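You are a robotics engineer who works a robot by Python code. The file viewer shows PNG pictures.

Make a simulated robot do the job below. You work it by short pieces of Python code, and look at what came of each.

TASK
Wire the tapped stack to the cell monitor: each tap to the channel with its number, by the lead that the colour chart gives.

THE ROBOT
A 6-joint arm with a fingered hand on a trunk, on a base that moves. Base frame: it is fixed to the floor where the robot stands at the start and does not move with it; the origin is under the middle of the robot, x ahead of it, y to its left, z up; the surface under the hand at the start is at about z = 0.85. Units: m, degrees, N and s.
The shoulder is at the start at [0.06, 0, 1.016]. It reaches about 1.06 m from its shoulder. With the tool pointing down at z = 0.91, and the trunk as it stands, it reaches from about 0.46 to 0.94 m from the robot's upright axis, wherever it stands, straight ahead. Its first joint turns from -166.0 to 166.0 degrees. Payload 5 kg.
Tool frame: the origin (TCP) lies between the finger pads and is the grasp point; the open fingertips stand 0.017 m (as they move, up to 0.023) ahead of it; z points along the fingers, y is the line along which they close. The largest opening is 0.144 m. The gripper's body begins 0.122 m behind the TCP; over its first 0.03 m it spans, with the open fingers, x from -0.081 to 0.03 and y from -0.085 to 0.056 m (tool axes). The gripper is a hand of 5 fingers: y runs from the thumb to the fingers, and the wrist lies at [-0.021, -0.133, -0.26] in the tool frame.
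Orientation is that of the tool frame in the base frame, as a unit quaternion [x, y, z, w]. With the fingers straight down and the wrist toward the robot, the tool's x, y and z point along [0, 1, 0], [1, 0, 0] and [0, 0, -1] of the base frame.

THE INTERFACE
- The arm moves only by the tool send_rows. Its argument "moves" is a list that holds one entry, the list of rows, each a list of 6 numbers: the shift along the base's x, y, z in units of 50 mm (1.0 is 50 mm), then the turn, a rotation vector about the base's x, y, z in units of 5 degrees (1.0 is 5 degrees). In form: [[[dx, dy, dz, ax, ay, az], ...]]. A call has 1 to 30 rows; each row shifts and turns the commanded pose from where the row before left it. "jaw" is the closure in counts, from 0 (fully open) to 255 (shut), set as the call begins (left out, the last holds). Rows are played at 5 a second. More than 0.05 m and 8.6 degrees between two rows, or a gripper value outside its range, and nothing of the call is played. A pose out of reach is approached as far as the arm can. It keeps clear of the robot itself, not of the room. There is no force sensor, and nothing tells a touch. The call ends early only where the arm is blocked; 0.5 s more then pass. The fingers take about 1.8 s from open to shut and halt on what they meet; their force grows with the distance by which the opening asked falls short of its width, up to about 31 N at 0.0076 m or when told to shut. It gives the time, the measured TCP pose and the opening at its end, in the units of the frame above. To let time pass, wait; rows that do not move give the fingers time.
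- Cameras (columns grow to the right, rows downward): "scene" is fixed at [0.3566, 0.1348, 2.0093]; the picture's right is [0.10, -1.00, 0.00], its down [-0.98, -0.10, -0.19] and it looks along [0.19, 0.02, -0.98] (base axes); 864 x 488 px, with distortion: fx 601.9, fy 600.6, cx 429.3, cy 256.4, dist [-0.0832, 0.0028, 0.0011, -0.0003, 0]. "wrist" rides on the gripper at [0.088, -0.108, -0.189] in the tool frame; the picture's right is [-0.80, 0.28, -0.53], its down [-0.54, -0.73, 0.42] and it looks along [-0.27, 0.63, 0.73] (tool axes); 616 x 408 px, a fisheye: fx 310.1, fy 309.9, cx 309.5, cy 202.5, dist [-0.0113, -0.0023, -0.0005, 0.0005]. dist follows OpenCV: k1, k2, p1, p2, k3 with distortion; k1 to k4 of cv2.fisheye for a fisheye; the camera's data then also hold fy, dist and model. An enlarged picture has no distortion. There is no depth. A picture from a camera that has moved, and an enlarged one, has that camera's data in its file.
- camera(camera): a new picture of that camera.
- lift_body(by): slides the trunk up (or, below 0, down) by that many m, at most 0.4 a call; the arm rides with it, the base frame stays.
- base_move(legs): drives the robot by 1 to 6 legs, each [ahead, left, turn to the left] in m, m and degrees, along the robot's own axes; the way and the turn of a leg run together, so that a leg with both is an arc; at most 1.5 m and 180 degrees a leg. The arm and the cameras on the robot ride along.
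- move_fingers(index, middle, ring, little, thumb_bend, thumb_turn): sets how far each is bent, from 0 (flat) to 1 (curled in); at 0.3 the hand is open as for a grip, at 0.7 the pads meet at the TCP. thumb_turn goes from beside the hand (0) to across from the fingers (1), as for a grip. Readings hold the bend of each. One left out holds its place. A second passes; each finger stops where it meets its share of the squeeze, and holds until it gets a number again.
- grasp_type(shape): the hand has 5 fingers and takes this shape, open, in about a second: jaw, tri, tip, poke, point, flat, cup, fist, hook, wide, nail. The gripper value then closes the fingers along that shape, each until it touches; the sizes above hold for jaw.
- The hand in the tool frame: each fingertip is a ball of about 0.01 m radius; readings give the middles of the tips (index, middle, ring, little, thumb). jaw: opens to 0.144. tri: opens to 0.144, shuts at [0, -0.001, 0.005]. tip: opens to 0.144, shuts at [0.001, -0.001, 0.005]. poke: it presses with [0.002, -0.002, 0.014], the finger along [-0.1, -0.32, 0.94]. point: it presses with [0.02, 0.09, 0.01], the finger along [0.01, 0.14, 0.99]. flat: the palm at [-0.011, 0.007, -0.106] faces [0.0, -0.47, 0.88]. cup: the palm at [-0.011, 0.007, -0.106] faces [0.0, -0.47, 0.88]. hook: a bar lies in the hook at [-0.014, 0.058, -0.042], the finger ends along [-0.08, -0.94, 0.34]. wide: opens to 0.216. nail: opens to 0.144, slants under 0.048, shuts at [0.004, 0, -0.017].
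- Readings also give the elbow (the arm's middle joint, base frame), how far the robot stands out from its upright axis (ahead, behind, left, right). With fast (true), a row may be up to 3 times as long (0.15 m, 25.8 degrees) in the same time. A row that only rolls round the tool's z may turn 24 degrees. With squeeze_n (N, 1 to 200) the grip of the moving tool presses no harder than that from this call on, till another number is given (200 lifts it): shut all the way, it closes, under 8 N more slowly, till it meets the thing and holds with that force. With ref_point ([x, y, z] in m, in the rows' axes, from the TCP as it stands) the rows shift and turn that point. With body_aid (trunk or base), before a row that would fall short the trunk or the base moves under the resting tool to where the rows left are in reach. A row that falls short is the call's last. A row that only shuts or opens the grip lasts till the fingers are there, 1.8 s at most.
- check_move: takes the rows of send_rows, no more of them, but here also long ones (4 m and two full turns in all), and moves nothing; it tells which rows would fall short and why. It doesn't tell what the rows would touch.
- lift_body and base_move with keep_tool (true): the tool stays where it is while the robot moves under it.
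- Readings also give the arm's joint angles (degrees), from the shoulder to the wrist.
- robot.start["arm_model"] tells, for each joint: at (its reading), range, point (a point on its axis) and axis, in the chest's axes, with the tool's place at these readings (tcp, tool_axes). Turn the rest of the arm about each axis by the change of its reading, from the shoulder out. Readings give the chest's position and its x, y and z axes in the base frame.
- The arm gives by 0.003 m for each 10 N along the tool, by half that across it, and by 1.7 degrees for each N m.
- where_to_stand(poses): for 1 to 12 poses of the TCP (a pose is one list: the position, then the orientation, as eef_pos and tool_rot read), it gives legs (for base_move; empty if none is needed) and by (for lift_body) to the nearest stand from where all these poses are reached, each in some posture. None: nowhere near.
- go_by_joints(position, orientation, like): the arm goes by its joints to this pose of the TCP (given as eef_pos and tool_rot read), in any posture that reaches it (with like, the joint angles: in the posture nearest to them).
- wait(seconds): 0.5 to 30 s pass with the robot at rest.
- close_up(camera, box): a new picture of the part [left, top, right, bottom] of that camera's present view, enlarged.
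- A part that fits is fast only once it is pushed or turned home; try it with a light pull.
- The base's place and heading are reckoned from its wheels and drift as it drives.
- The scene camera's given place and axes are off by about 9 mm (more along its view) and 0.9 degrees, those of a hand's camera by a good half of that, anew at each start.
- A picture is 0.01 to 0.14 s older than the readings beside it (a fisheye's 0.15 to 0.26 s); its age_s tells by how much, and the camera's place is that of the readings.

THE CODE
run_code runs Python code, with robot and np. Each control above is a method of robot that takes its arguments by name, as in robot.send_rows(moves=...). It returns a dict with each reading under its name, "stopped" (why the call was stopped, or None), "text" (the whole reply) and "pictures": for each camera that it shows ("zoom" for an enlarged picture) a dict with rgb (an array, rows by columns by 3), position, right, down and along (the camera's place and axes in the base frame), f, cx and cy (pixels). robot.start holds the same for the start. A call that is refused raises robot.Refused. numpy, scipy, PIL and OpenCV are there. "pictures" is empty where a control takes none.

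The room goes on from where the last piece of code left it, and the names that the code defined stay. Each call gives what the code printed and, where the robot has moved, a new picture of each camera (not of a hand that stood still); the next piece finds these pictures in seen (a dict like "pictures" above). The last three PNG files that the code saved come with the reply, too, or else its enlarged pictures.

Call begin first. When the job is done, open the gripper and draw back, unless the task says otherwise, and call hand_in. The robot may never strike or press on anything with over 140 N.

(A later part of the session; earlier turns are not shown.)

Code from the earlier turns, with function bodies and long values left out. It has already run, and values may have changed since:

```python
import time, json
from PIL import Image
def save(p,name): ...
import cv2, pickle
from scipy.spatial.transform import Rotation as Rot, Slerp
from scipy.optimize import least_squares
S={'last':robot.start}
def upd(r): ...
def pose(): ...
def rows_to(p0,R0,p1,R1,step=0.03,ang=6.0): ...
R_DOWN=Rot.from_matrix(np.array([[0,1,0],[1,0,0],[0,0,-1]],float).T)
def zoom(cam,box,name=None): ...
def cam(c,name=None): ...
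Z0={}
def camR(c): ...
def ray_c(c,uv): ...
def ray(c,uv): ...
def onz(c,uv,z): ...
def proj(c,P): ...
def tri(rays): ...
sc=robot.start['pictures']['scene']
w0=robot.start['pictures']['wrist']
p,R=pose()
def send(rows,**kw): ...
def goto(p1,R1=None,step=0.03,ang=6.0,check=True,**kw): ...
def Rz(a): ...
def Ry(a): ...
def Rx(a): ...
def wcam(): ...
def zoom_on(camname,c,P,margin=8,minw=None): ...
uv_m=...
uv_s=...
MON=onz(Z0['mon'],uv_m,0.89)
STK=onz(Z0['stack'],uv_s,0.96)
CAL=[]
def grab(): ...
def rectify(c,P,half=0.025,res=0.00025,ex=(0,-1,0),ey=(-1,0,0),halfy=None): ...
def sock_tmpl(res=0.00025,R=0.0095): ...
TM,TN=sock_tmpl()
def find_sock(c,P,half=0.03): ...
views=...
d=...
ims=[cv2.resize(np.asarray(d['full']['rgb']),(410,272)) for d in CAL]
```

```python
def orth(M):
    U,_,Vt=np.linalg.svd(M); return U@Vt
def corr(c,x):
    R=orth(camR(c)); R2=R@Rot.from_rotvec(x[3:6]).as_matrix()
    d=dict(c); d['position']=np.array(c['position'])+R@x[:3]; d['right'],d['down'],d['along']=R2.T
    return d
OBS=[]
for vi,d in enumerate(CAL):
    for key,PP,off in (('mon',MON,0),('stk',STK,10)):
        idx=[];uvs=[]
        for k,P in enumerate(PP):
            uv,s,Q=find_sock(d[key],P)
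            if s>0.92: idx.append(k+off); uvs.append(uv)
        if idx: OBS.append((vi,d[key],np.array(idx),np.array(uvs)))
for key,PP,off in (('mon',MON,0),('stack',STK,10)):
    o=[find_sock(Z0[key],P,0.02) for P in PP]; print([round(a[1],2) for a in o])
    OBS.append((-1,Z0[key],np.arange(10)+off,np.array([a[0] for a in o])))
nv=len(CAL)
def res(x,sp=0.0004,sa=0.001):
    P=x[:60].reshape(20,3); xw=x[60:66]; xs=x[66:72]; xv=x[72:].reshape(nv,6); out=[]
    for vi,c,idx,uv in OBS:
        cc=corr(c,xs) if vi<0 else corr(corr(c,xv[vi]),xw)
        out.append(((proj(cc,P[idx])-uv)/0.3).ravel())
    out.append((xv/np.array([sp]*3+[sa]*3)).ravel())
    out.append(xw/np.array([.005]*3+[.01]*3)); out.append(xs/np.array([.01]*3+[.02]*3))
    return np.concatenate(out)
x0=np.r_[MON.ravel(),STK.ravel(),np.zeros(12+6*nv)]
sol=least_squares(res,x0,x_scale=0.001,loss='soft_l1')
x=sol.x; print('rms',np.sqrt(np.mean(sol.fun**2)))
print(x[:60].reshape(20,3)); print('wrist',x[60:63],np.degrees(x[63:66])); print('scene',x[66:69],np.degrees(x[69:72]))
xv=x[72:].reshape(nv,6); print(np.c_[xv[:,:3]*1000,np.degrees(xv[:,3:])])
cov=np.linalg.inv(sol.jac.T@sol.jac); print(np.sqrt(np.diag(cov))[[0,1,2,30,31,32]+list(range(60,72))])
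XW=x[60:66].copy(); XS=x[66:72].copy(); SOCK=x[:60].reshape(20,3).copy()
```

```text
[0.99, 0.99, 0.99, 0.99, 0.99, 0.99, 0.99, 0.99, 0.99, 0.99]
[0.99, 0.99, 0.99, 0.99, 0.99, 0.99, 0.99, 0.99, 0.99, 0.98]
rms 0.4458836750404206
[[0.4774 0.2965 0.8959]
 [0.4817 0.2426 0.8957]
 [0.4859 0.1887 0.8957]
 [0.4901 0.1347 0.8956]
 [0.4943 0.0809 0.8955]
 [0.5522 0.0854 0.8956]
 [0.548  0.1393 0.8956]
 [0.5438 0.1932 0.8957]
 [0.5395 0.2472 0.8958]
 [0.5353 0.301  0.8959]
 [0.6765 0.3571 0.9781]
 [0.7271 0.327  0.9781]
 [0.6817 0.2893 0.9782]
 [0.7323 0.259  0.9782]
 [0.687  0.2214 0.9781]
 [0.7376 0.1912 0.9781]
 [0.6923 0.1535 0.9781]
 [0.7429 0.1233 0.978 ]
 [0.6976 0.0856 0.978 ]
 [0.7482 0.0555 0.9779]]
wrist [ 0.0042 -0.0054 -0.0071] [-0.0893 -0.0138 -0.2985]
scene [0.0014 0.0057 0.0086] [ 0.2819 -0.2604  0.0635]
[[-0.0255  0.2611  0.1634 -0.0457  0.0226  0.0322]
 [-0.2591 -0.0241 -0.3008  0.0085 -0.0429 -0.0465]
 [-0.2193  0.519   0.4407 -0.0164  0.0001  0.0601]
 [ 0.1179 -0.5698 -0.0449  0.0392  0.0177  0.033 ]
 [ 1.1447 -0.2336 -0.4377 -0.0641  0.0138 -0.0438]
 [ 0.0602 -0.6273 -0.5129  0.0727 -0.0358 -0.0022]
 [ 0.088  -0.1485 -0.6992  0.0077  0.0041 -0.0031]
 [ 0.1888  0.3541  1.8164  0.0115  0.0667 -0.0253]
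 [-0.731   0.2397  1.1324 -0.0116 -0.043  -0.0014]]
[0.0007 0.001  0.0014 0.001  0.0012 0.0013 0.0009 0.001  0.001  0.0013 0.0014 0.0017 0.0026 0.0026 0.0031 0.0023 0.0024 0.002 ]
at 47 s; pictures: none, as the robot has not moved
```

```python
def fix(c):
    return corr(c,XS if c['position'][2]>1.9 else XW)
MON=SOCK[:10]; STK=SOCK[10:]
scf=fix(sc)
def T(pairs): return tri([(c['position'],ray(c,uv)[0]) for c,uv in pairs])
c0=fix(CAL[0]['full']); c8=fix(CAL[8]['full']); cm=fix(CAL[0]['mon'])
print('grey pin',T([(fix(Z0['mon']),(400,55)),(cm,(414,180))]))
print('screw',T([(fix(Z0['mon']),(747,367)),(cm,(552,495))]))
print('sign TR',T([(scf,(540,4)),(c0,(395,83))]),T([(scf,(540,4)),(fix(w0),(392,80))]))
print('sign TL',T([(scf,(284,0)),(c8,(431,80))]))
print('green pin',T([(fix(Z0['plug']),(67,318)),(c8,(108,142))]))
# side view of the hand: tool x up
Rside=Rx(60)*R_DOWN
print(Rside.as_matrix())
goto([0.6,0.25,1.2],R_DOWN)
Rside=Rx(75)*R_DOWN
print(robot.check_move(moves=[rows_to(*pose(),[0.6,0.3,1.25],Rside)])['text'])
```

```text
grey pin (array([0.5849, 0.2045, 0.8617]), [0.0004478274729604106, 0.00044782747296032426])
screw (array([0.4554, 0.0291, 0.8524]), [5.262251672187967e-07, 5.262251670368892e-07])
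sign TR (array([0.9695, 0.0103, 1.1238]), [0.0031707562439726037, 0.0031707562439726284]) (array([0.9688, 0.0124, 1.1258]), [0.0012112605919688884, 0.0012112605919687856])
sign TL (array([0.9349, 0.4381, 1.1275]), [0.002674575715471202, 0.0026745757154712385])
green pin (array([0.4063, 0.6046, 0.8573]), [0.00018941015470823075, 0.000189410154708249])
[[ 0.     1.     0.   ]
 [ 0.5    0.     0.866]
 [ 0.866  0.    -0.5  ]]
every row is in reach
fingertips at the last pose, as now bent (base frame): [[0.625, 0.305, 1.25], [0.596, 0.232, 1.257], [0.591, 0.214, 1.238], [0.59, 0.201, 1.224], [0.574, 0.303, 1.25]]
at 49 s; pictures: scene, wrist
```

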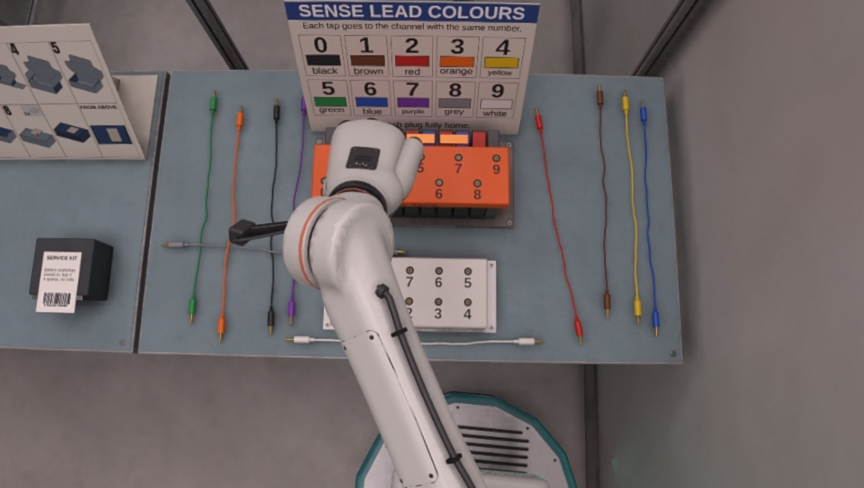

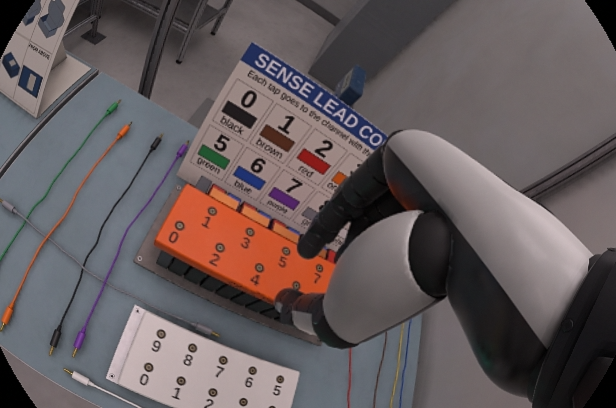

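```python
def tool2w(P):
    p,R=pose(); return p+R.apply(np.array(P,float))
def handview(name,ex,ey,ctr=(0,0,-0.06),half=0.11,res=0.0003):
    p,R=pose(); C=tool2w(ctr)
    box=np.array([C+R.apply(np.array(ex)*a*half+np.array(ey)*b*half) for a in(-1,1) for b in(-1,1)])
    z=fix(zoom_on('scene',scf,box,2))
    im,W=rectify(z,C,half,res,R.apply(ex),R.apply(ey))
    im=np.ascontiguousarray(im); n=im.shape[0]//2
    o=-np.array([np.dot(ctr,ex),np.dot(ctr,ey)])/res+n
    for k in range(-12,13):
        u=int(o[0]+k*0.02/res); v=int(o[1]+k*0.02/res)
        for j in range(-12,13): cv2.circle(im,(u,int(o[1]+j*0.02/res)),2 if (k or j) else 4,(0,255,0),-1)
    Image.fromarray(im).save(name); return im
goto([0.6,0.3,1.3],Rx(90)*R_DOWN)
r=send([[0]*6],jaw=230); print(r['fingertips'],r['joint angles'])
handview('a.png',(0,0,-1),(0,-1,0))
goto([0.65,0.25,1.3],Ry(-45)*Rx(45)*R_DOWN)
goto([0.7,0.2,1.35],Ry(-80)*R_DOWN)
print(S['last']['joint angles'])
handview('b.png',(-1,0,0),(0,0,-1))
```

```text
[[0.0019, 0.0103, 0.0038], [-0.0123, -0.0054, -0.0694], [-0.0351, -0.0099, -0.0792], [-0.0514, -0.0108, -0.0892], [0.0016, -0.0139, 0.0034]] [-4.7, -5.1, 0.0, 113.2, 89.2, 59.7, -39.7]
Traceback (most recent call last):
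  File "code9", line 19, in <module>
    goto([0.7,0.2,1.35],Ry(-80)*R_DOWN)
    ~~~~^^^^^^^^^^^^^^^^^^^^^^^^^^^^^^^
  File "code5", line 17, in goto
    if not t.startswith('every row is in reach'): raise RuntimeError(t)
                                                  ^^^^^^^^^^^^^^^^^^^^^
RuntimeError: would fall short: row 5, 6, 7, 8, 9, 10 (row 5: joint 4 at its end (1 is at the shoulder); short by 0.006 m and 5.0 degrees; another posture of the arm reaches the last pose; with body_aid the robot looks for a place from which the rows are in reach)
fingertips at the last pose, as now bent (base frame): [[0.708, 0.201, 1.367], [0.632, 0.188, 1.358], [0.619, 0.165, 1.355], [0.61, 0.148, 1.356], [0.7, 0.2, 1.332]]
at 57 s; pictures: scene, wrist, a.png
```

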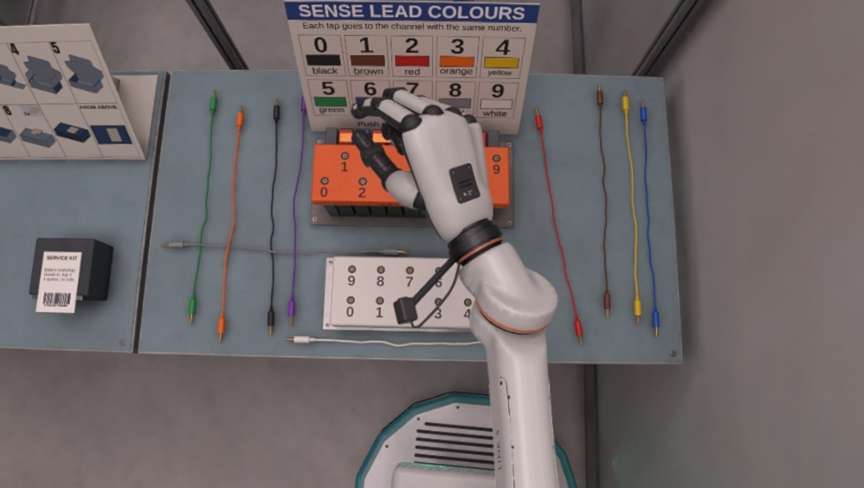

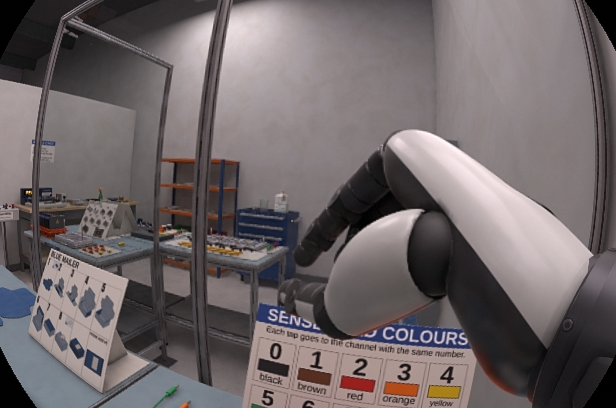

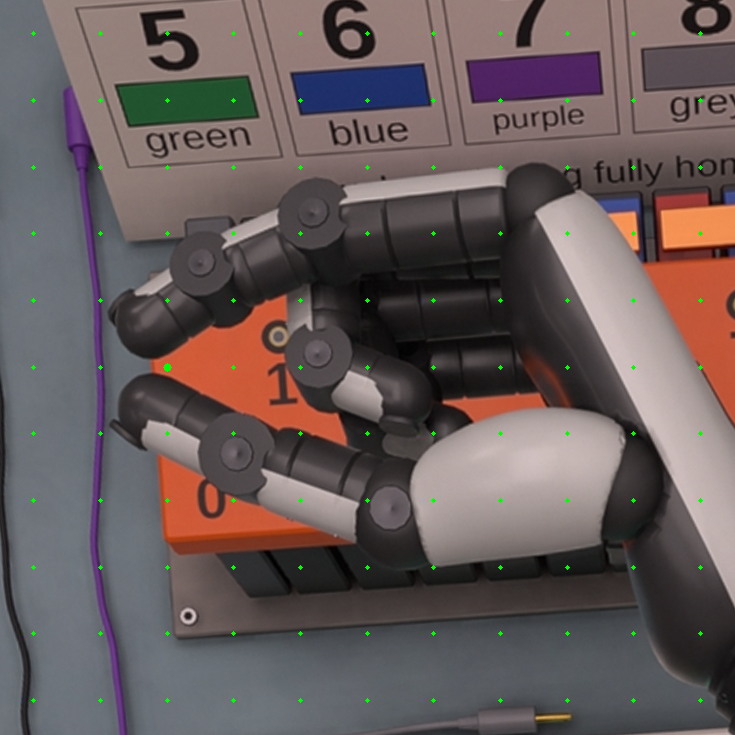

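```python
goto([0.75,0.3,1.35],Rz(25)*Ry(-60)*R_DOWN)
goto([0.80,0.35,1.35],Rz(25)*Ry(-75)*R_DOWN)
print(S['last']['joint angles'],S['last']['fingertips'])
handview('b.png',(-1,0,0),(0,0,-1))
```

```text
Traceback (most recent call last):
  File "code10", line 3, in <module>
    goto([0.80,0.35,1.35],Rz(25)*Ry(-75)*R_DOWN)
    ~~~~^^^^^^^^^^^^^^^^^^^^^^^^^^^^^^^^^^^^^^^^
  File "code5", line 17, in goto
    if not t.startswith('every row is in reach'): raise RuntimeError(t)
                                                  ^^^^^^^^^^^^^^^^^^^^^
RuntimeError: would fall short: row 2, 3 (row 2: joint 6 at its end (1 is at the shoulder); short by 0.022 m and 5.0 degrees; another posture of the arm reaches the last pose; with body_aid the robot looks for a place from which the rows are in reach)
fingertips at the last pose, as now bent (base frame): [[0.808, 0.356, 1.363], [0.744, 0.312, 1.361], [0.742, 0.286, 1.359], [0.741, 0.266, 1.36], [0.798, 0.35, 1.329]]
at 58 s; pictures: scene, wrist
```

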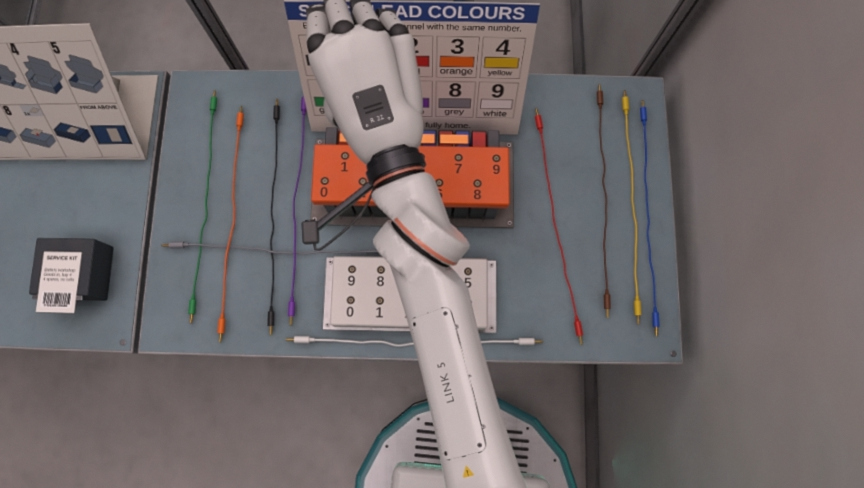

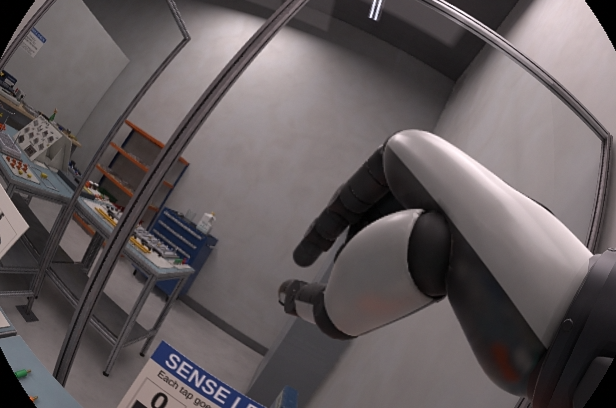

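```python
AM=robot.start['arm_model']; AT=np.array(AM['at']); RNG=np.array(AM['range']); PT=np.array(AM['point']); AX=np.array(AM['axis'],float)
for i in range(7):
    if np.linalg.norm(AX[i])>0: AX[i]/=np.linalg.norm(AX[i])
TCP0=np.array(AM['tcp']); TA0=orth(np.array(AM['tool_axes']).T)
def rotm(a,t):
    x,y,z=a; K=np.array([[0,-z,y],[z,0,-x],[-y,x,0]]); return np.eye(3)+np.sin(t)*K+(1-np.cos(t))*K@K
def chest():
    r=S['last']; return np.array(r['chest position']),orth(np.array(r['chest axes']).T)
def fk(q,ch=None,full=False):
    cp,cR=ch or chest(); R=cR.copy(); t=cp.copy(); pts=[]; axs=[]
    for i in range(7):
        pts.append(R@PT[i]+t); axs.append(R@AX[i])
        if i==2: continue
        Ri=rotm(AX[i],np.radians(q[i]-AT[i])); t=R@(PT[i]-Ri@PT[i])+t; R=R@Ri
    if full: return R@TCP0+t,R@TA0,np.array(pts),np.array(axs)
    return R@TCP0+t,R@TA0
JI=[0,1,3,4,5,6]
def ik(p,R,q0,ch=None,it=60):
    q=np.array(q0,float); Rm=R.as_matrix(); ch=ch or chest()
    for _ in range(it):
        pp,RR,pts,axs=fk(q,ch,True)
        e=np.r_[p-pp,0.2*cv2.Rodrigues(Rm@RR.T)[0].ravel()]
        if np.linalg.norm(e)<2e-4: return q,True
        J=np.r_[np.cross(axs[JI],pp-pts[JI]).T,0.2*axs[JI].T]
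        dq=np.linalg.solve(J.T@J+1e-4*np.eye(6),J.T@e); m=np.abs(dq).max()
        if m>0.3: dq*=0.3/m
        q[JI]+=np.degrees(dq); q=np.clip(q,RNG[:,0],RNG[:,1])
    return q,False
for d in CAL:
    r=d['r']; pp,RR=fk(r['joint angles'],(np.array(r['chest position']),orth(np.array(r['chest axes']).T)))
    print((pp-d['p'])*1000,(Rot.from_matrix(RR)*d['R'].inv()).as_rotvec(degrees=True))
print(S['last']['joint angles'])
goto([0.6,0.3,1.35],Rz(10)*Ry(-25)*R_DOWN)
goto([0.6,0.15,1.35],Rx(-50)*R_DOWN)
goto([0.6,0.1,1.35],Rx(-85)*R_DOWN)
print(S['last']['joint angles'],S['last']['fingertips'])
handview('a.png',(0,0,1),(0,-1,0),ctr=(-0.06,0,-0.06));
```

```text
[-0.4169 -0.4215  1.5654] [-0.0277  0.0166 -0.0144]
[ 0.8156 -0.3877  1.9059] [-0.0361 -0.047   0.0201]
[-0.3744 -1.1126  1.082 ] [0.0202 0.0021 0.1422]
[ 0.1582 -1.077  -0.1347] [ 0.1223 -0.0614 -0.0707]
[-1.0211 -1.2401  0.0299] [-0.0097  0.0248  0.1761]
[ 0.2919 -2.1353  1.6327] [-0.0491 -0.0908 -0.0015]
[ 1.527  -2.4088  1.2578] [ 0.0731 -0.1054 -0.168 ]
[-0.6095 -1.4624  1.1609] [ 0.1595  0.0412 -0.1772]
[-1.189  -1.4066  0.9091] [0.0186 0.0391 0.1628]
[-19.5, 1.4, 0.0, 94.2, 153.9, 15.8, -162.0]
Traceback (most recent call last):
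  File "code11", line 34, in <module>
    goto([0.6,0.3,1.35],Rz(10)*Ry(-25)*R_DOWN)
    ~~~~^^^^^^^^^^^^^^^^^^^^^^^^^^^^^^^^^^^^^^
  File "code5", line 17, in goto
    if not t.startswith('every row is in reach'): raise RuntimeError(t)
                                                  ^^^^^^^^^^^^^^^^^^^^^
RuntimeError: would fall short: row 2, 3 (row 2: joint 4 at its end (1 is at the shoulder); short by 0.02 m and 5.0 degrees; another posture of the arm reaches the last pose; with body_aid the robot looks for a place from which the rows are in reach)
fingertips at the last pose, as now bent (base frame): [[0.616, 0.305, 1.35], [0.568, 0.283, 1.407], [0.563, 0.259, 1.415], [0.561, 0.241, 1.423], [0.584, 0.298, 1.337]]
at 58 s; pictures: scene, wrist
```

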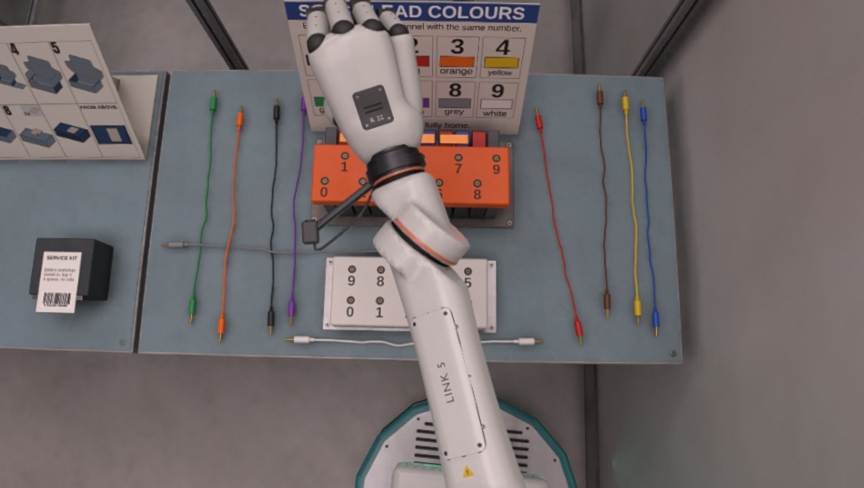

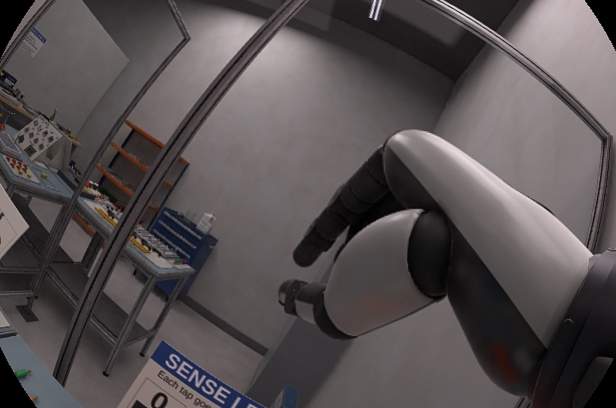

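```python
print(onz(scf,[(590,370),(592,485),(600,370),(603,485),(575,5),(583,5),(577,70)],0.0))
print(onz(scf,[(682,362),(663,77),(140,352),(168,71),(520,133),(312,130)],0.851))
zoom('scene',[520,0,864,488],'a.png')
print(onz(fix(Z0['stack']),[(58,121),(783,132),(783,342),(46,330)],0.978))
print(onz(fix(Z0['mon']),[(101,73),(727,85),(727,365),(87,355)],0.893))
```

```text
[[ 0.4234 -0.3818 -0.    ]
 [ 0.0592 -0.4092  0.    ]
 [ 0.4263 -0.415   0.    ]
 [ 0.0621 -0.4447 -0.    ]
 [ 1.7739 -0.273  -0.    ]
 [ 1.7775 -0.3034  0.    ]
 [ 1.5001 -0.2897  0.    ]]
[[ 0.4239 -0.3395  0.851 ]
 [ 1.0165 -0.2938  0.851 ]
 [ 0.3411  0.6984  0.851 ]
 [ 0.9322  0.7561  0.851 ]
 [ 0.8566  0.0014  0.851 ]
 [ 0.823   0.4259  0.851 ]]
[[0.7428 0.3838 0.978 ]
 [0.7706 0.0346 0.978 ]
 [0.6656 0.0271 0.978 ]
 [0.638  0.3753 0.978 ]]
[[0.557  0.3377 0.893 ]
 [0.579  0.0517 0.893 ]
 [0.4518 0.0417 0.893 ]
 [0.4285 0.3274 0.893 ]]
at 58 s; pictures: a.png
```

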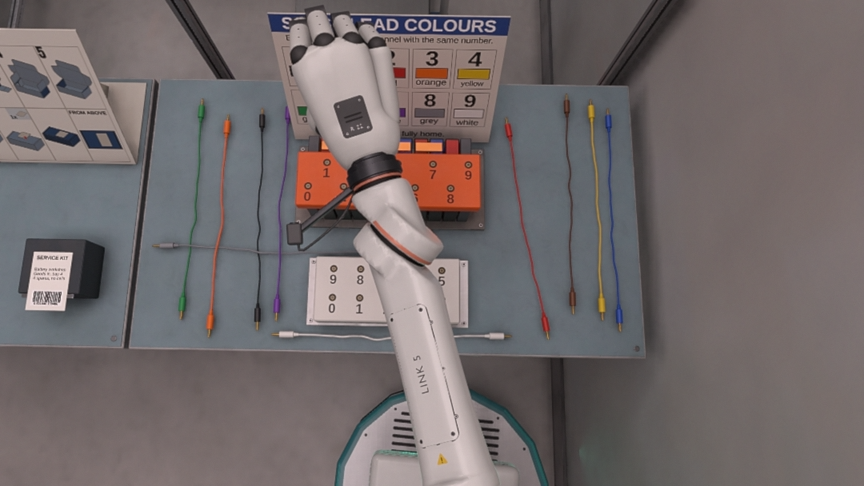

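```python
TH=4.47; RT=Rz(TH); RTm=RT.as_matrix(); ZT=0.851
def w2t(P): return np.array(P,float)@RTm
def t2w(P): return np.array(P,float)@RTm.T
print(w2t(SOCK))
HS=np.array([
 (0,0.02,0.005,0.010),(0.003,0.034,-0.01,0.011),(0.008,0.048,-0.043,0.012),(0.012,0.05,-0.08,0.012),(0.018,0.048,-0.11,0.015),
 (0,-0.02,0.004,0.010),(0.003,-0.031,-0.021,0.012),(0.008,-0.045,-0.067,0.015),(0.008,-0.036,-0.10,0.024),(0.008,-0.036,-0.13,0.024),
 (-0.012,0.03,-0.045,0.012),(-0.012,0.004,-0.045,0.011),(-0.035,0.028,-0.052,0.012),(-0.035,0.002,-0.055,0.011),(-0.056,0.022,-0.065,0.012),(-0.054,0.0,-0.068,0.011),
 (-0.062,0.025,-0.11,0.018),(-0.03,0.04,-0.11,0.02),(-0.05,-0.01,-0.15,0.03),(0,0,-0.15,0.03),(-0.021,-0.05,-0.165,0.04),(-0.021,-0.08,-0.19,0.045),(-0.021,-0.105,-0.225,0.045),(-0.021,-0.133,-0.26,0.05),
 (0.092,-0.115,-0.197,0.026),(0.05,-0.105,-0.2,0.012)])
def boxd(P,lo,hi):
    d=np.maximum(np.array(lo)-P,P-np.array(hi)); return np.linalg.norm(np.maximum(d,0),axis=1)+np.minimum(d.max(1),0)
def env_d(Pw):
    P=w2t(Pw); out={}
    out['table']=boxd(P,(0.394,-0.372,0.78),(0.99,2.0,ZT))
    out['mon']=boxd(P,(0.453,0.005,0.8),(0.582,0.294,0.896))
    out['stack']=boxd(P,(0.665,-0.027,0.8),(0.81,0.326,0.978))
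    out['wall']=P[:,1]+0.40
    out['back']=1.04-P[:,0]
    n=np.array([-0.274,0,0.113]); n/=np.linalg.norm(n)
    out['sign']=np.maximum(boxd(P,(0.853,-0.067,0.8),(0.99,0.364,1.128)),(P-np.array([0.853,0,0.851]))@n)
    out['sign2']=boxd(P,(0.8,0.69,0.8),(1.0,1.2,1.15))
    out['kit']=boxd(P,(0.48,0.73,0.8),(0.63,0.87,0.96))
    return out
def spheres(q,ch=None):
    p,R,pts,axs=fk(q,ch,True)
    H=np.c_[HS[:,:3]@R.T+p,HS[:,3]]
    A=[np.r_[pts[5],0.055],np.r_[pts[6],0.05]]+[np.r_[pts[4]*(1-t)+pts[5]*t,0.055] for t in (0,0.25,0.5,0.75)]+[np.r_[pts[3],0.08]]
    return np.vstack([H,A])
def clearance(q,ch=None,skip=()):
    sp=spheres(q,ch); D=env_d(sp[:,:3]); best=(9,None,None)
    for k,v in D.items():
        v=v-sp[:,3]
        for s in skip: v[s]=9
        i=int(np.argmin(v))
        if v[i]<best[0]: best=(round(float(v[i]),4),k,i)
    return best
def qnow(): return np.array(S['last']['joint angles'],float)
def play(poses,**kw):
    p0,R0=pose(); rows=[]
    for p1,R1 in poses:
        rows+=rows_to(p0,R0,p1,R1,0.045,8.0); p0,R0=np.array(p1),R1
    for i in range(0,len(rows),30):
        ch=rows[i:i+30]
        t=robot.check_move(moves=[ch])['text']
        if not t.startswith('every row is in reach'): raise RuntimeError(t)
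        r=send(ch,**kw)
        if r['stopped']: raise RuntimeError(r['text'])
    return r
def goj(q1,dq=5.0,minclear=0.02):
    q0=qnow(); n=int(np.ceil(np.abs(q1-q0).max()/dq)); ps=[]
    for k in range(1,n+1):
        q=q0+(q1-q0)*k/n; c=clearance(q)
        if c[0]<minclear: raise RuntimeError(f'clearance {c} at {k}/{n}')
        p,R=fk(q); ps.append((p,Rot.from_matrix(R)))
    return play(ps)
q,ok=ik(np.array([0.6,0.15,1.35]),Rx(-40)*R_DOWN,[-25.9,-3.2,0,104.7,-60.8,68.2,15]); print(q,ok)
qm=np.array([-19.5,0,0,90,60,55,-60.]); print(fk(qm)[0])
goj(qm); print(qnow())
goj(q); print(qnow())
goto([0.6,0.1,1.35],Rx(-85)*R_DOWN)
print(S['last']['joint angles'],S['last']['fingertips'])
handview('a.png',(0,0,1),(0,-1,0),ctr=(-0.06,0,-0.06));
```

```text
[[ 0.4991  0.2584  0.8959]
 [ 0.4991  0.2044  0.8957]
 [ 0.4991  0.1503  0.8957]
 [ 0.4991  0.0961  0.8956]
 [ 0.4991  0.0421  0.8955]
 [ 0.5572  0.0421  0.8956]
 [ 0.5572  0.0961  0.8956]
 [ 0.5572  0.1503  0.8957]
 [ 0.5572  0.2044  0.8958]
 [ 0.5572  0.2584  0.8959]
 [ 0.7022  0.3033  0.9781]
 [ 0.7503  0.2693  0.9781]
 [ 0.7021  0.2353  0.9782]
 [ 0.7503  0.2012  0.9782]
 [ 0.7022  0.1672  0.9781]
 [ 0.7503  0.1331  0.9781]
 [ 0.7022  0.0991  0.9781]
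 [ 0.7503  0.065   0.978 ]
 [ 0.7022  0.031   0.978 ]
 [ 0.7503 -0.003   0.9779]]
[-36.1873  20.8999   0.      40.4976 -92.4445 120.8901 -36.0805] True
[0.5556 0.4243 1.3233]
[-19.4  -0.5   0.   90.9  60.7  54.7 -60.5]
[-36.   21.7   0.   38.8 -92.8 122.1 -37.3]
[-40.8, 14.7, 0.0, 74.3, -124.2, 114.6, -35.8] [[0.0015, 0.0179, 0.006], [-0.0124, -0.005, -0.067], [-0.0348, -0.0104, -0.0788], [-0.0518, -0.0108, -0.0878], [0.0, -0.0186, 0.0043]]
at 72 s; pictures: scene, wrist, a.png
```

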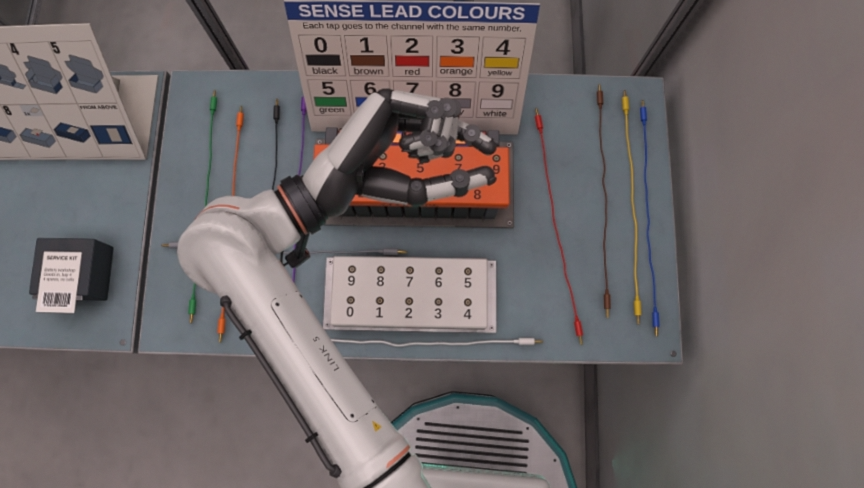

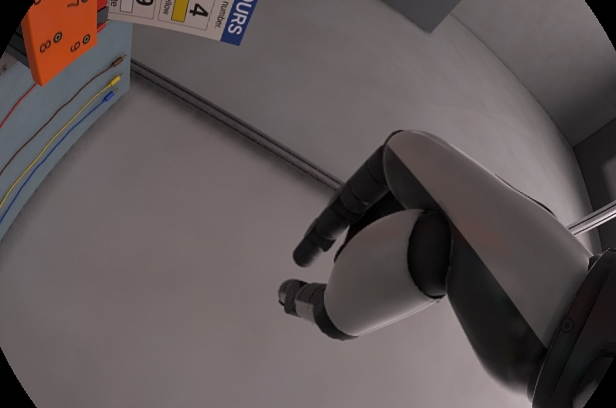

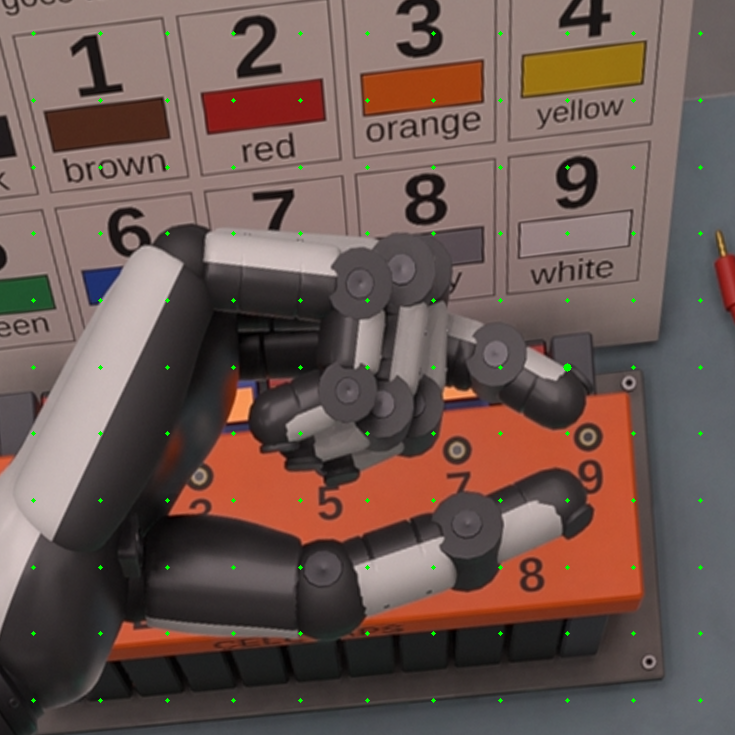

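```python
goto([0.6,0.15,1.3],Rx(-40)*R_DOWN)
goto([0.5,0.35,1.15],Rz(20)*R_DOWN)
print(qnow())
upd(robot.wait(seconds=0.5))
c=fix(wcam())
X=onz(scf,[(202,246),(228,248),(273,252),(296,253)],0.853); print(X)
z=zoom_on('wrist',c,X,20); save(z,'a.png')
zoom('scene',[160,210,310,290],'b.png');
```

```text
[-41.2  -3.8   0.   94.  -33.4  65.2   8.6]
[[0.5598 0.6102 0.853 ]
 [0.5607 0.5572 0.853 ]
 [0.5613 0.4664 0.853 ]
 [0.5637 0.4209 0.853 ]]
at 77 s; pictures: scene, wrist, a.png, b.png
```

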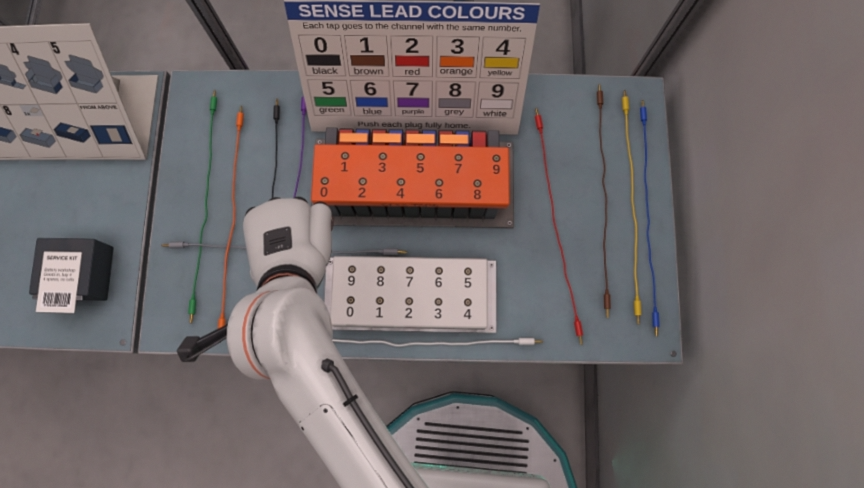

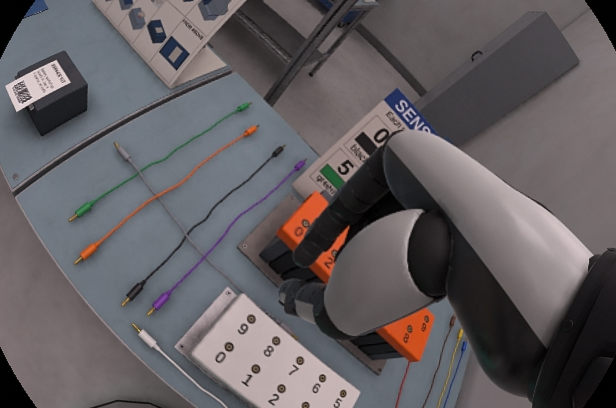

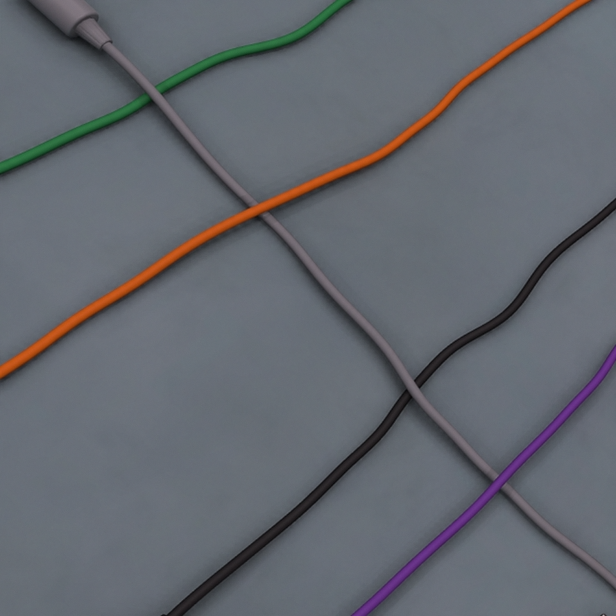

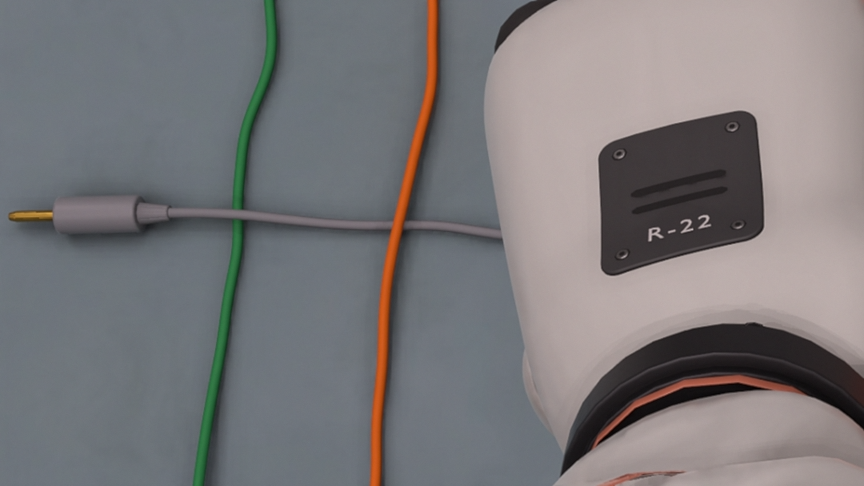

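```python
DN=np.array([0,0,-1.])
def hd(az): return np.array([np.cos(np.radians(az)),np.sin(np.radians(az)),0])
def R_pick(az,th):
    a=hd(az); s,c=np.sin(np.radians(th)),np.cos(np.radians(th))
    x=s*a-c*DN; z=c*a+s*DN; return Rot.from_matrix(np.array([x,np.cross(z,x),z]).T)
def R_ins(haz,th):
    h=hd(haz); s,c=np.sin(np.radians(th)),np.cos(np.radians(th))
    x=s*DN+c*h; z=c*DN-s*h; return Rot.from_matrix(np.array([x,np.cross(z,x),z]).T)
SEEDS=[[0,0,0,90,a,b,c] for b in (70,-70,130,-130) for a in (-110,0,110) for c in (-100,0,100)]
def allik(p,R,ch=None,seeds=None):
    out=[]
    for s in (seeds or SEEDS):
        s=np.array(s,float); s[0]=-np.degrees(np.arctan2(p[1],p[0]-0.06))
        q,ok=ik(np.array(p),R,s,ch,40)
        if ok and not any(np.abs(q-o).max()<3 for o in out): out.append(q)
    return out
SP=[s for s in SEEDS if s[5]>0]
t0=time.time()
for dz in (0,0.15):
    ch=(np.array([0,0,1.016+dz]),np.eye(3)); print('trunk',dz)
    for nm,P in (('mon7',MON[7]),('stk5',STK[5])):
        for haz in (60,90,120,150,180,210,240,270):
            qs=allik(P+[0,0,0.025],R_ins(haz,50),ch,SP)
            print(nm,haz,[(np.round(q[JI]).astype(int).tolist(),clearance(q,ch,skip=(0,5))) for q in qs])
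print(time.time()-t0)
```

```text
trunk 0
mon7 60 [([-42, 38, 81, -89, 118, 26], (-0.001, 'stack', 4))]
mon7 90 [([-47, 22, 106, -89, 87, 37], (0.0195, 'mon', 1))]
mon7 120 [([-46, 6, 128, -99, 58, 46], (0.0179, 'mon', 1)), ([-46, 6, 128, 112, -58, -104], (0.0179, 'mon', 1))]
mon7 150 [([-34, -7, 143, -135, 25, 71], (0.0179, 'mon', 1)), ([-34, -7, 143, 57, -25, -96], (0.0179, 'mon', 1))]
mon7 180 [([-11, -8, 144, -62, -34, -4], (0.0178, 'mon', 1)), ([-11, -8, 144, 100, 34, 158], (0.0179, 'mon', 1))]
mon7 210 [([2, 5, 129, -86, -70, 9], (0.0179, 'mon', 1)), ([2, 5, 130, 55, 70, 150], (0.0179, 'mon', 1))]
mon7 240 [([4, 21, 108, -94, -100, 16], (0.0178, 'mon', 1)), ([4, 21, 108, 24, 101, 134], (0.0179, 'mon', 1))]
mon7 270 [([-1, 37, 83, -92, -132, 26], (0.0162, 'stack', 24)), ([-1, 37, 83, -9, 132, 108], (0.0162, 'stack', 24))]
stk5 60 []
stk5 90 [([-35, 40, 66, -87, 88, 10], (0.0182, 'stack', 1))]
stk5 120 [([-31, 21, 95, -85, 48, 20], (0.0183, 'stack', 1))]
stk5 150 [([-21, 11, 109, -77, 6, 14], (0.0182, 'stack', 1)), ([-21, 11, 109, 104, -6, -161], (0.0182, 'stack', 1))]
stk5 180 [([-7, 13, 106, 68, 38, -170], (0.0182, 'stack', 1)), ([-7, 13, 106, -93, -38, 30], (0.0182, 'stack', 1))]
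stk5 210 [([2, 26, 87, -93, -79, 35], (0.0182, 'stack', 1)), ([2, 26, 87, 43, 79, 170], (0.0182, 'stack', 1))]
stk5 240 [([3, 48, 52, -81, -123, 52], (0.0181, 'stack', 1)), ([3, 49, 52, 13, 123, 146], (0.0182, 'stack', 1))]
stk5 270 []
trunk 0.15
mon7 60 [([-42, 51, 82, -82, 105, 44], (-0.001, 'stack', 4))]
mon7 90 [([-47, 38, 107, -91, 79, 56], (0.0195, 'mon', 1))]
mon7 120 [([-46, 27, 129, -118, 59, 73], (0.0179, 'mon', 1)), ([-46, 27, 129, 94, -59, -75], (0.0179, 'mon', 1))]
mon7 150 [([-34, 20, 144, 37, -51, -58], (0.0179, 'mon', 1))]
mon7 180 [([-11, 19, 145, -26, -54, -37], (0.0178, 'mon', 1)), ([-11, 19, 145, 125, 54, 115], (0.0179, 'mon', 1))]
mon7 210 [([2, 26, 130, 70, 66, 126], (0.0178, 'mon', 1))]
mon7 240 [([4, 38, 109, -96, -88, -4], (0.0179, 'mon', 1)), ([4, 38, 109, 32, 88, 124], (0.0179, 'mon', 1))]
mon7 270 [([-1, 50, 84, -104, -115, 6], (0.0162, 'stack', 24)), ([-1, 50, 84, 0, 115, 110], (0.0162, 'stack', 24))]
stk5 60 []
stk5 90 [([-35, 49, 73, -89, 79, 29], (0.0182, 'stack', 1))]
stk5 120 [([-31, 33, 101, -105, 45, 48], (0.0182, 'stack', 1)), ([-31, 33, 101, 99, -45, -109], (0.0183, 'stack', 1))]
stk5 150 [([-21, 25, 114, 22, -22, -70], (0.0182, 'stack', 1))]
stk5 180 [([-7, 26, 112, 97, 39, 155], (0.0182, 'stack', 1))]
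stk5 210 [([2, 38, 93, -87, -71, 14], (0.0182, 'stack', 1)), ([2, 38, 93, 53, 71, 155], (0.0182, 'stack', 1))]
stk5 240 [([3, 56, 60, -90, -110, 31], (0.0182, 'stack', 1)), ([3, 56, 60, 19, 110, 140], (0.0182, 'stack', 1))]
stk5 270 []
5.789940118789673
at 77 s; pictures: none, as the robot has not moved
```

```python
for dz in (0,0.15):
    ch=(np.array([0,0,1.016+dz]),np.eye(3)); print('trunk',dz)
    for nm,P,azs in (('Lnear',(0.43,0.5),(90,135,184)),('Lmid',(0.6,0.55),(0,45,90,135)),('Lfar',(0.87,0.58),(4,)),('Rnear',(0.47,-0.14),(190,225,270)),('Rmid',(0.68,-0.15),(0,-45,-90)),('Rfar',(0.92,-0.25),(4,))):
        for az in azs:
            qs=allik(np.r_[P,0.866],R_pick(az,52),ch,SP)
            print(nm,az,[(np.round(q[JI]).astype(int).tolist(),clearance(q,ch,skip=(0,5,1,6))) for q in qs])
```

```text
trunk 0
Lnear 90 [([-54, 12, 129, -139, 18, -167], (0.0197, 'table', 14)), ([-54, 12, 129, 50, -18, 22], (0.0198, 'table', 14))]
Lnear 135 [([-35, 23, 113, 72, 42, -76], (0.0197, 'table', 14)), ([-35, 23, 113, -86, -42, 126], (0.0197, 'table', 14))]
Lnear 184 [([-34, 49, 69, 23, 94, -94], (0.0197, 'table', 14)), ([-34, 49, 69, -100, -94, 143], (0.0197, 'table', 14))]
Lmid 0 []
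Lmid 45 [([-58, 39, 86, -81, 58, 144], (0.0197, 'table', 14)), ([-58, 39, 86, 130, -58, -5], (0.0197, 'table', 14))]
Lmid 90 [([-43, 31, 100, 54, -4, 2], (0.0198, 'table', 14)), ([-43, 31, 100, 51, -4, 5], (0.0197, 'table', 14))]
Lmid 135 [([-30, 47, 73, 49, 52, -57], (-0.0132, 'stack', 27)), ([-30, 47, 73, -103, -52, 151], (-0.0132, 'stack', 27))]
Lfar 4 []
Rnear 190 [([22, 46, 75, -37, 138, -163], (0.0197, 'table', 14))]
Rnear 225 []
Rnear 270 [([-4, 30, 101, -64, 114, 169], (0.0198, 'table', 14))]
Rmid 0 [([2, 18, 121, -98, 42, 164], (0.0198, 'table', 14)), ([2, 18, 121, 103, -42, 5], (0.0197, 'table', 14))]
Rmid -45 [([-7, 37, 90, -78, 90, 152], (-0.0071, 'stack', 27)), ([-7, 37, 90, 155, -90, 26], (-0.007, 'stack', 27))]
Rmid -90 []
Rfar 4 [([11, 52, 65, -68, 38, 121], (0.0165, 'wall', 4)), ([11, 52, 65, 132, -38, -40], (0.0165, 'wall', 4))]
trunk 0.15
Lnear 90 [([-54, 35, 127, 31, -39, 54], (0.0198, 'table', 14))]
Lnear 135 [([-35, 42, 111, 94, 44, -104], (0.0198, 'table', 14)), ([-35, 42, 111, -64, -44, 99], (0.0198, 'table', 14))]
Lnear 184 [([-34, 63, 67, 29, 85, -99], (0.0197, 'table', 14)), ([-34, 63, 67, -101, -85, 130], (0.0198, 'table', 14))]
Lmid 0 []
Lmid 45 [([-58, 54, 84, -91, 53, 162], (0.0197, 'table', 14)), ([-58, 54, 84, 117, -53, 11], (0.0197, 'table', 14))]
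Lmid 90 [([-43, 48, 98, 14, -19, 51], (0.0197, 'table', 14))]
Lmid 135 [([-30, 61, 71, 63, 47, -72], (-0.0132, 'stack', 27)), ([-30, 61, 71, -92, -47, 133], (-0.0132, 'stack', 27))]
Lfar 4 []
Rnear 190 [([22, 60, 73, -25, 119, -154], (0.0197, 'table', 14))]
Rnear 225 [([10, 58, 77, -43, 118, -170], (0.0197, 'table', 14))]
Rnear 270 []
Rmid 0 [([2, 38, 119, -123, 45, -167], (0.0197, 'table', 14)), ([2, 38, 119, 80, -45, 36], (0.0197, 'table', 14))]
Rmid -45 [([-7, 52, 88, -78, 80, 168], (-0.0071, 'stack', 27)), ([-7, 52, 88, 148, -80, 33], (-0.0071, 'stack', 27))]
Rmid -90 [([-2, 84, 26, -88, 145, 138], (0.0042, 'stack', 27))]
Rfar 4 [([11, 66, 62, -84, 33, 143], (0.0165, 'wall', 4)), ([11, 65, 62, 112, -33, -21], (0.0165, 'wall', 4))]
at 77 s; pictures: none, as the robot has not moved
```

```python
ZP=ZT+0.0065
def plug_pts(tip,a,n=24):
    a=np.array(a,float); a/=np.linalg.norm(a); e1=np.cross(a,[0.3,0.2,1.0]); e1/=np.linalg.norm(e1); e2=np.cross(a,e1)
    t=np.linspace(0,2*np.pi,n,endpoint=False); C=np.cos(t)[:,None]*e1+np.sin(t)[:,None]*e2
    def cyl(s0,r0,s1,r1): return np.vstack([tip-a*s0+C*r0,tip-a*s1+C*r1])
    return [np.vstack([cyl(0.0015,0.0019,0.018,0.0019),tip+C*0.0008]),cyl(0.018,0.0065,0.046,0.0065),cyl(0.046,0.0037,0.056,0.0025)]
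def draw_plug(im,pj,tip,a,col=(0,255,0)):
    for P in plug_pts(np.array(tip),a):
        h=cv2.convexHull((pj(P)*16).astype(np.int32)); cv2.polylines(im,[h],True,col,1,cv2.LINE_AA,4)
def rect_pj(c,C,half,res,ex=(0,-1,0),ey=(-1,0,0)):
    ex=np.array(ex,float); ey=np.array(ey,float); nn=np.cross(ex,ey); n=int(round(half/res))
    def pj(P):
        P=np.atleast_2d(P); d=P-c['position']; t=((C-c['position'])@nn)/(d@nn); Q=c['position']+d*t[:,None]-C
        return np.c_[Q@ex/res+n,Q@ey/res+n]
    return pj
def fit_flat(c,ctr,az,half=0.045,res=0.0003,search=0.012,daz=15,z=None):
    C=np.r_[ctr[:2],z or ZP]; im,W=rectify(c,C,half,res); pj=rect_pj(c,C,half,res)
    lab=cv2.cvtColor(cv2.GaussianBlur(im,(0,0),0.8),cv2.COLOR_RGB2LAB).astype(np.float32)
    gx=np.stack([cv2.Sobel(lab[...,k],cv2.CV_32F,1,0)*w for k,w in enumerate((0.6,1.5,1.5))],-1); gy=np.stack([cv2.Sobel(lab[...,k],cv2.CV_32F,0,1)*w for k,w in enumerate((0.6,1.5,1.5))],-1)
    def edge(az):
        a=hd(az); hs=[cv2.convexHull(pj(P).astype(np.float32)).reshape(-1,2) for P in plug_pts(C+a*0.032,a)]
        pts=[];nr=[]
        for i,h in enumerate(hs):
            for p0,p1 in zip(h,np.roll(h,-1,0)):
                L=np.linalg.norm(p1-p0)
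                if L<1e-3: continue
                m=max(1,int(L/2)); 
                for t in (np.arange(m)+0.5)/m:
                    q=p0+(p1-p0)*t
                    if any(cv2.pointPolygonTest(o,(float(q[0]),float(q[1])),True)>0.5 for j,o in enumerate(hs) if j!=i): continue
                    pts.append(np.r_[q,L/m*(1.0,1.0,0.5)[i]]); nr.append([(p1-p0)[1]/L,-(p1-p0)[0]/L])
        return np.array(pts),np.array(nr)
    def score(E,D):
        pts,nr=E; u=(pts[None,:,0]+D[:,0:1]).astype(np.float32); v=(pts[None,:,1]+D[:,1:2]).astype(np.float32)
        g=cv2.remap(gx,u,v,cv2.INTER_LINEAR)*nr[None,:,0:1]+cv2.remap(gy,u,v,cv2.INTER_LINEAR)*nr[None,:,1:2]
        g=np.linalg.norm(g,axis=2); return (np.sqrt(g)*pts[:,2]).sum(1)/pts[:,2].sum()
    def grid(c0,r,st):
        g=np.arange(-r,r+1e-6,st); return np.array(np.meshgrid(g,g)).reshape(2,-1).T+c0
    best=(-1,)
    for z_ in np.arange(az-daz,az+daz+0.1,3.0):
        D=grid(np.zeros(2),search/res,2.0); s=score(edge(z_),D); i=np.argmax(s)
        if s[i]>best[0]: best=(s[i],z_,D[i])
    b=best
    for z_ in np.arange(b[1]-2.5,b[1]+2.6,0.5):
        D=grid(b[2],3,0.5); s=score(edge(z_),D); i=np.argmax(s)
        if s[i]>best[0]: best=(s[i],z_,D[i])
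    ctr=C+best[2][0]*res*np.array([0,-1,0])+best[2][1]*res*np.array([-1,0,0]); az=best[1]
    im=np.ascontiguousarray(im); draw_plug(im,pj,ctr+hd(az)*0.032,hd(az))
    return ctr,az,float(best[0]),im
def hs(ims,name,h=None):
    h=h or max(i.shape[0] for i in ims)
    Image.fromarray(np.hstack([cv2.resize(np.asarray(i).astype(np.uint8),(int(i.shape[1]*h/i.shape[0]),h),interpolation=cv2.INTER_AREA if i.shape[0]>h else cv2.INTER_CUBIC) for i in ims])).save(name)
def around(P,r=0.04): return np.array(P)+np.array([[r,0,0],[-r,0,0],[0,r,0],[0,-r,0]])
P=onz(fix(Z0['plug']),(732,410),ZP)[0]
f1=fit_flat(fix(Z0['plug']),P,94); 
c=fix(wcam()); f2=fit_flat(fix(zoom_on('wrist',c,around(P),3)),P,94)
P3=onz(fix(Z0['plug']),(549,287),ZP)[0]
f3=fit_flat(fix(Z0['plug']),P3,184); f4=fit_flat(fix(zoom_on('wrist',c,around(P3),3)),P3,184)
for f in (f1,f2,f3,f4): print(f[:3])
hs([f[3] for f in (f1,f2,f3,f4)],'a.png',330)
```

```text
(array([0.398 , 0.3852, 0.8575]), np.float64(95.0), 10.238073448528997)
(array([0.3962, 0.3856, 0.8575]), np.float64(95.0), 11.167538566737477)
(array([0.4314, 0.4501, 0.8575]), np.float64(187.0), 7.850967962391015)
(array([0.4306, 0.4507, 0.8575]), np.float64(187.0), 7.712656519547647)
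at 77 s; pictures: a.png
```

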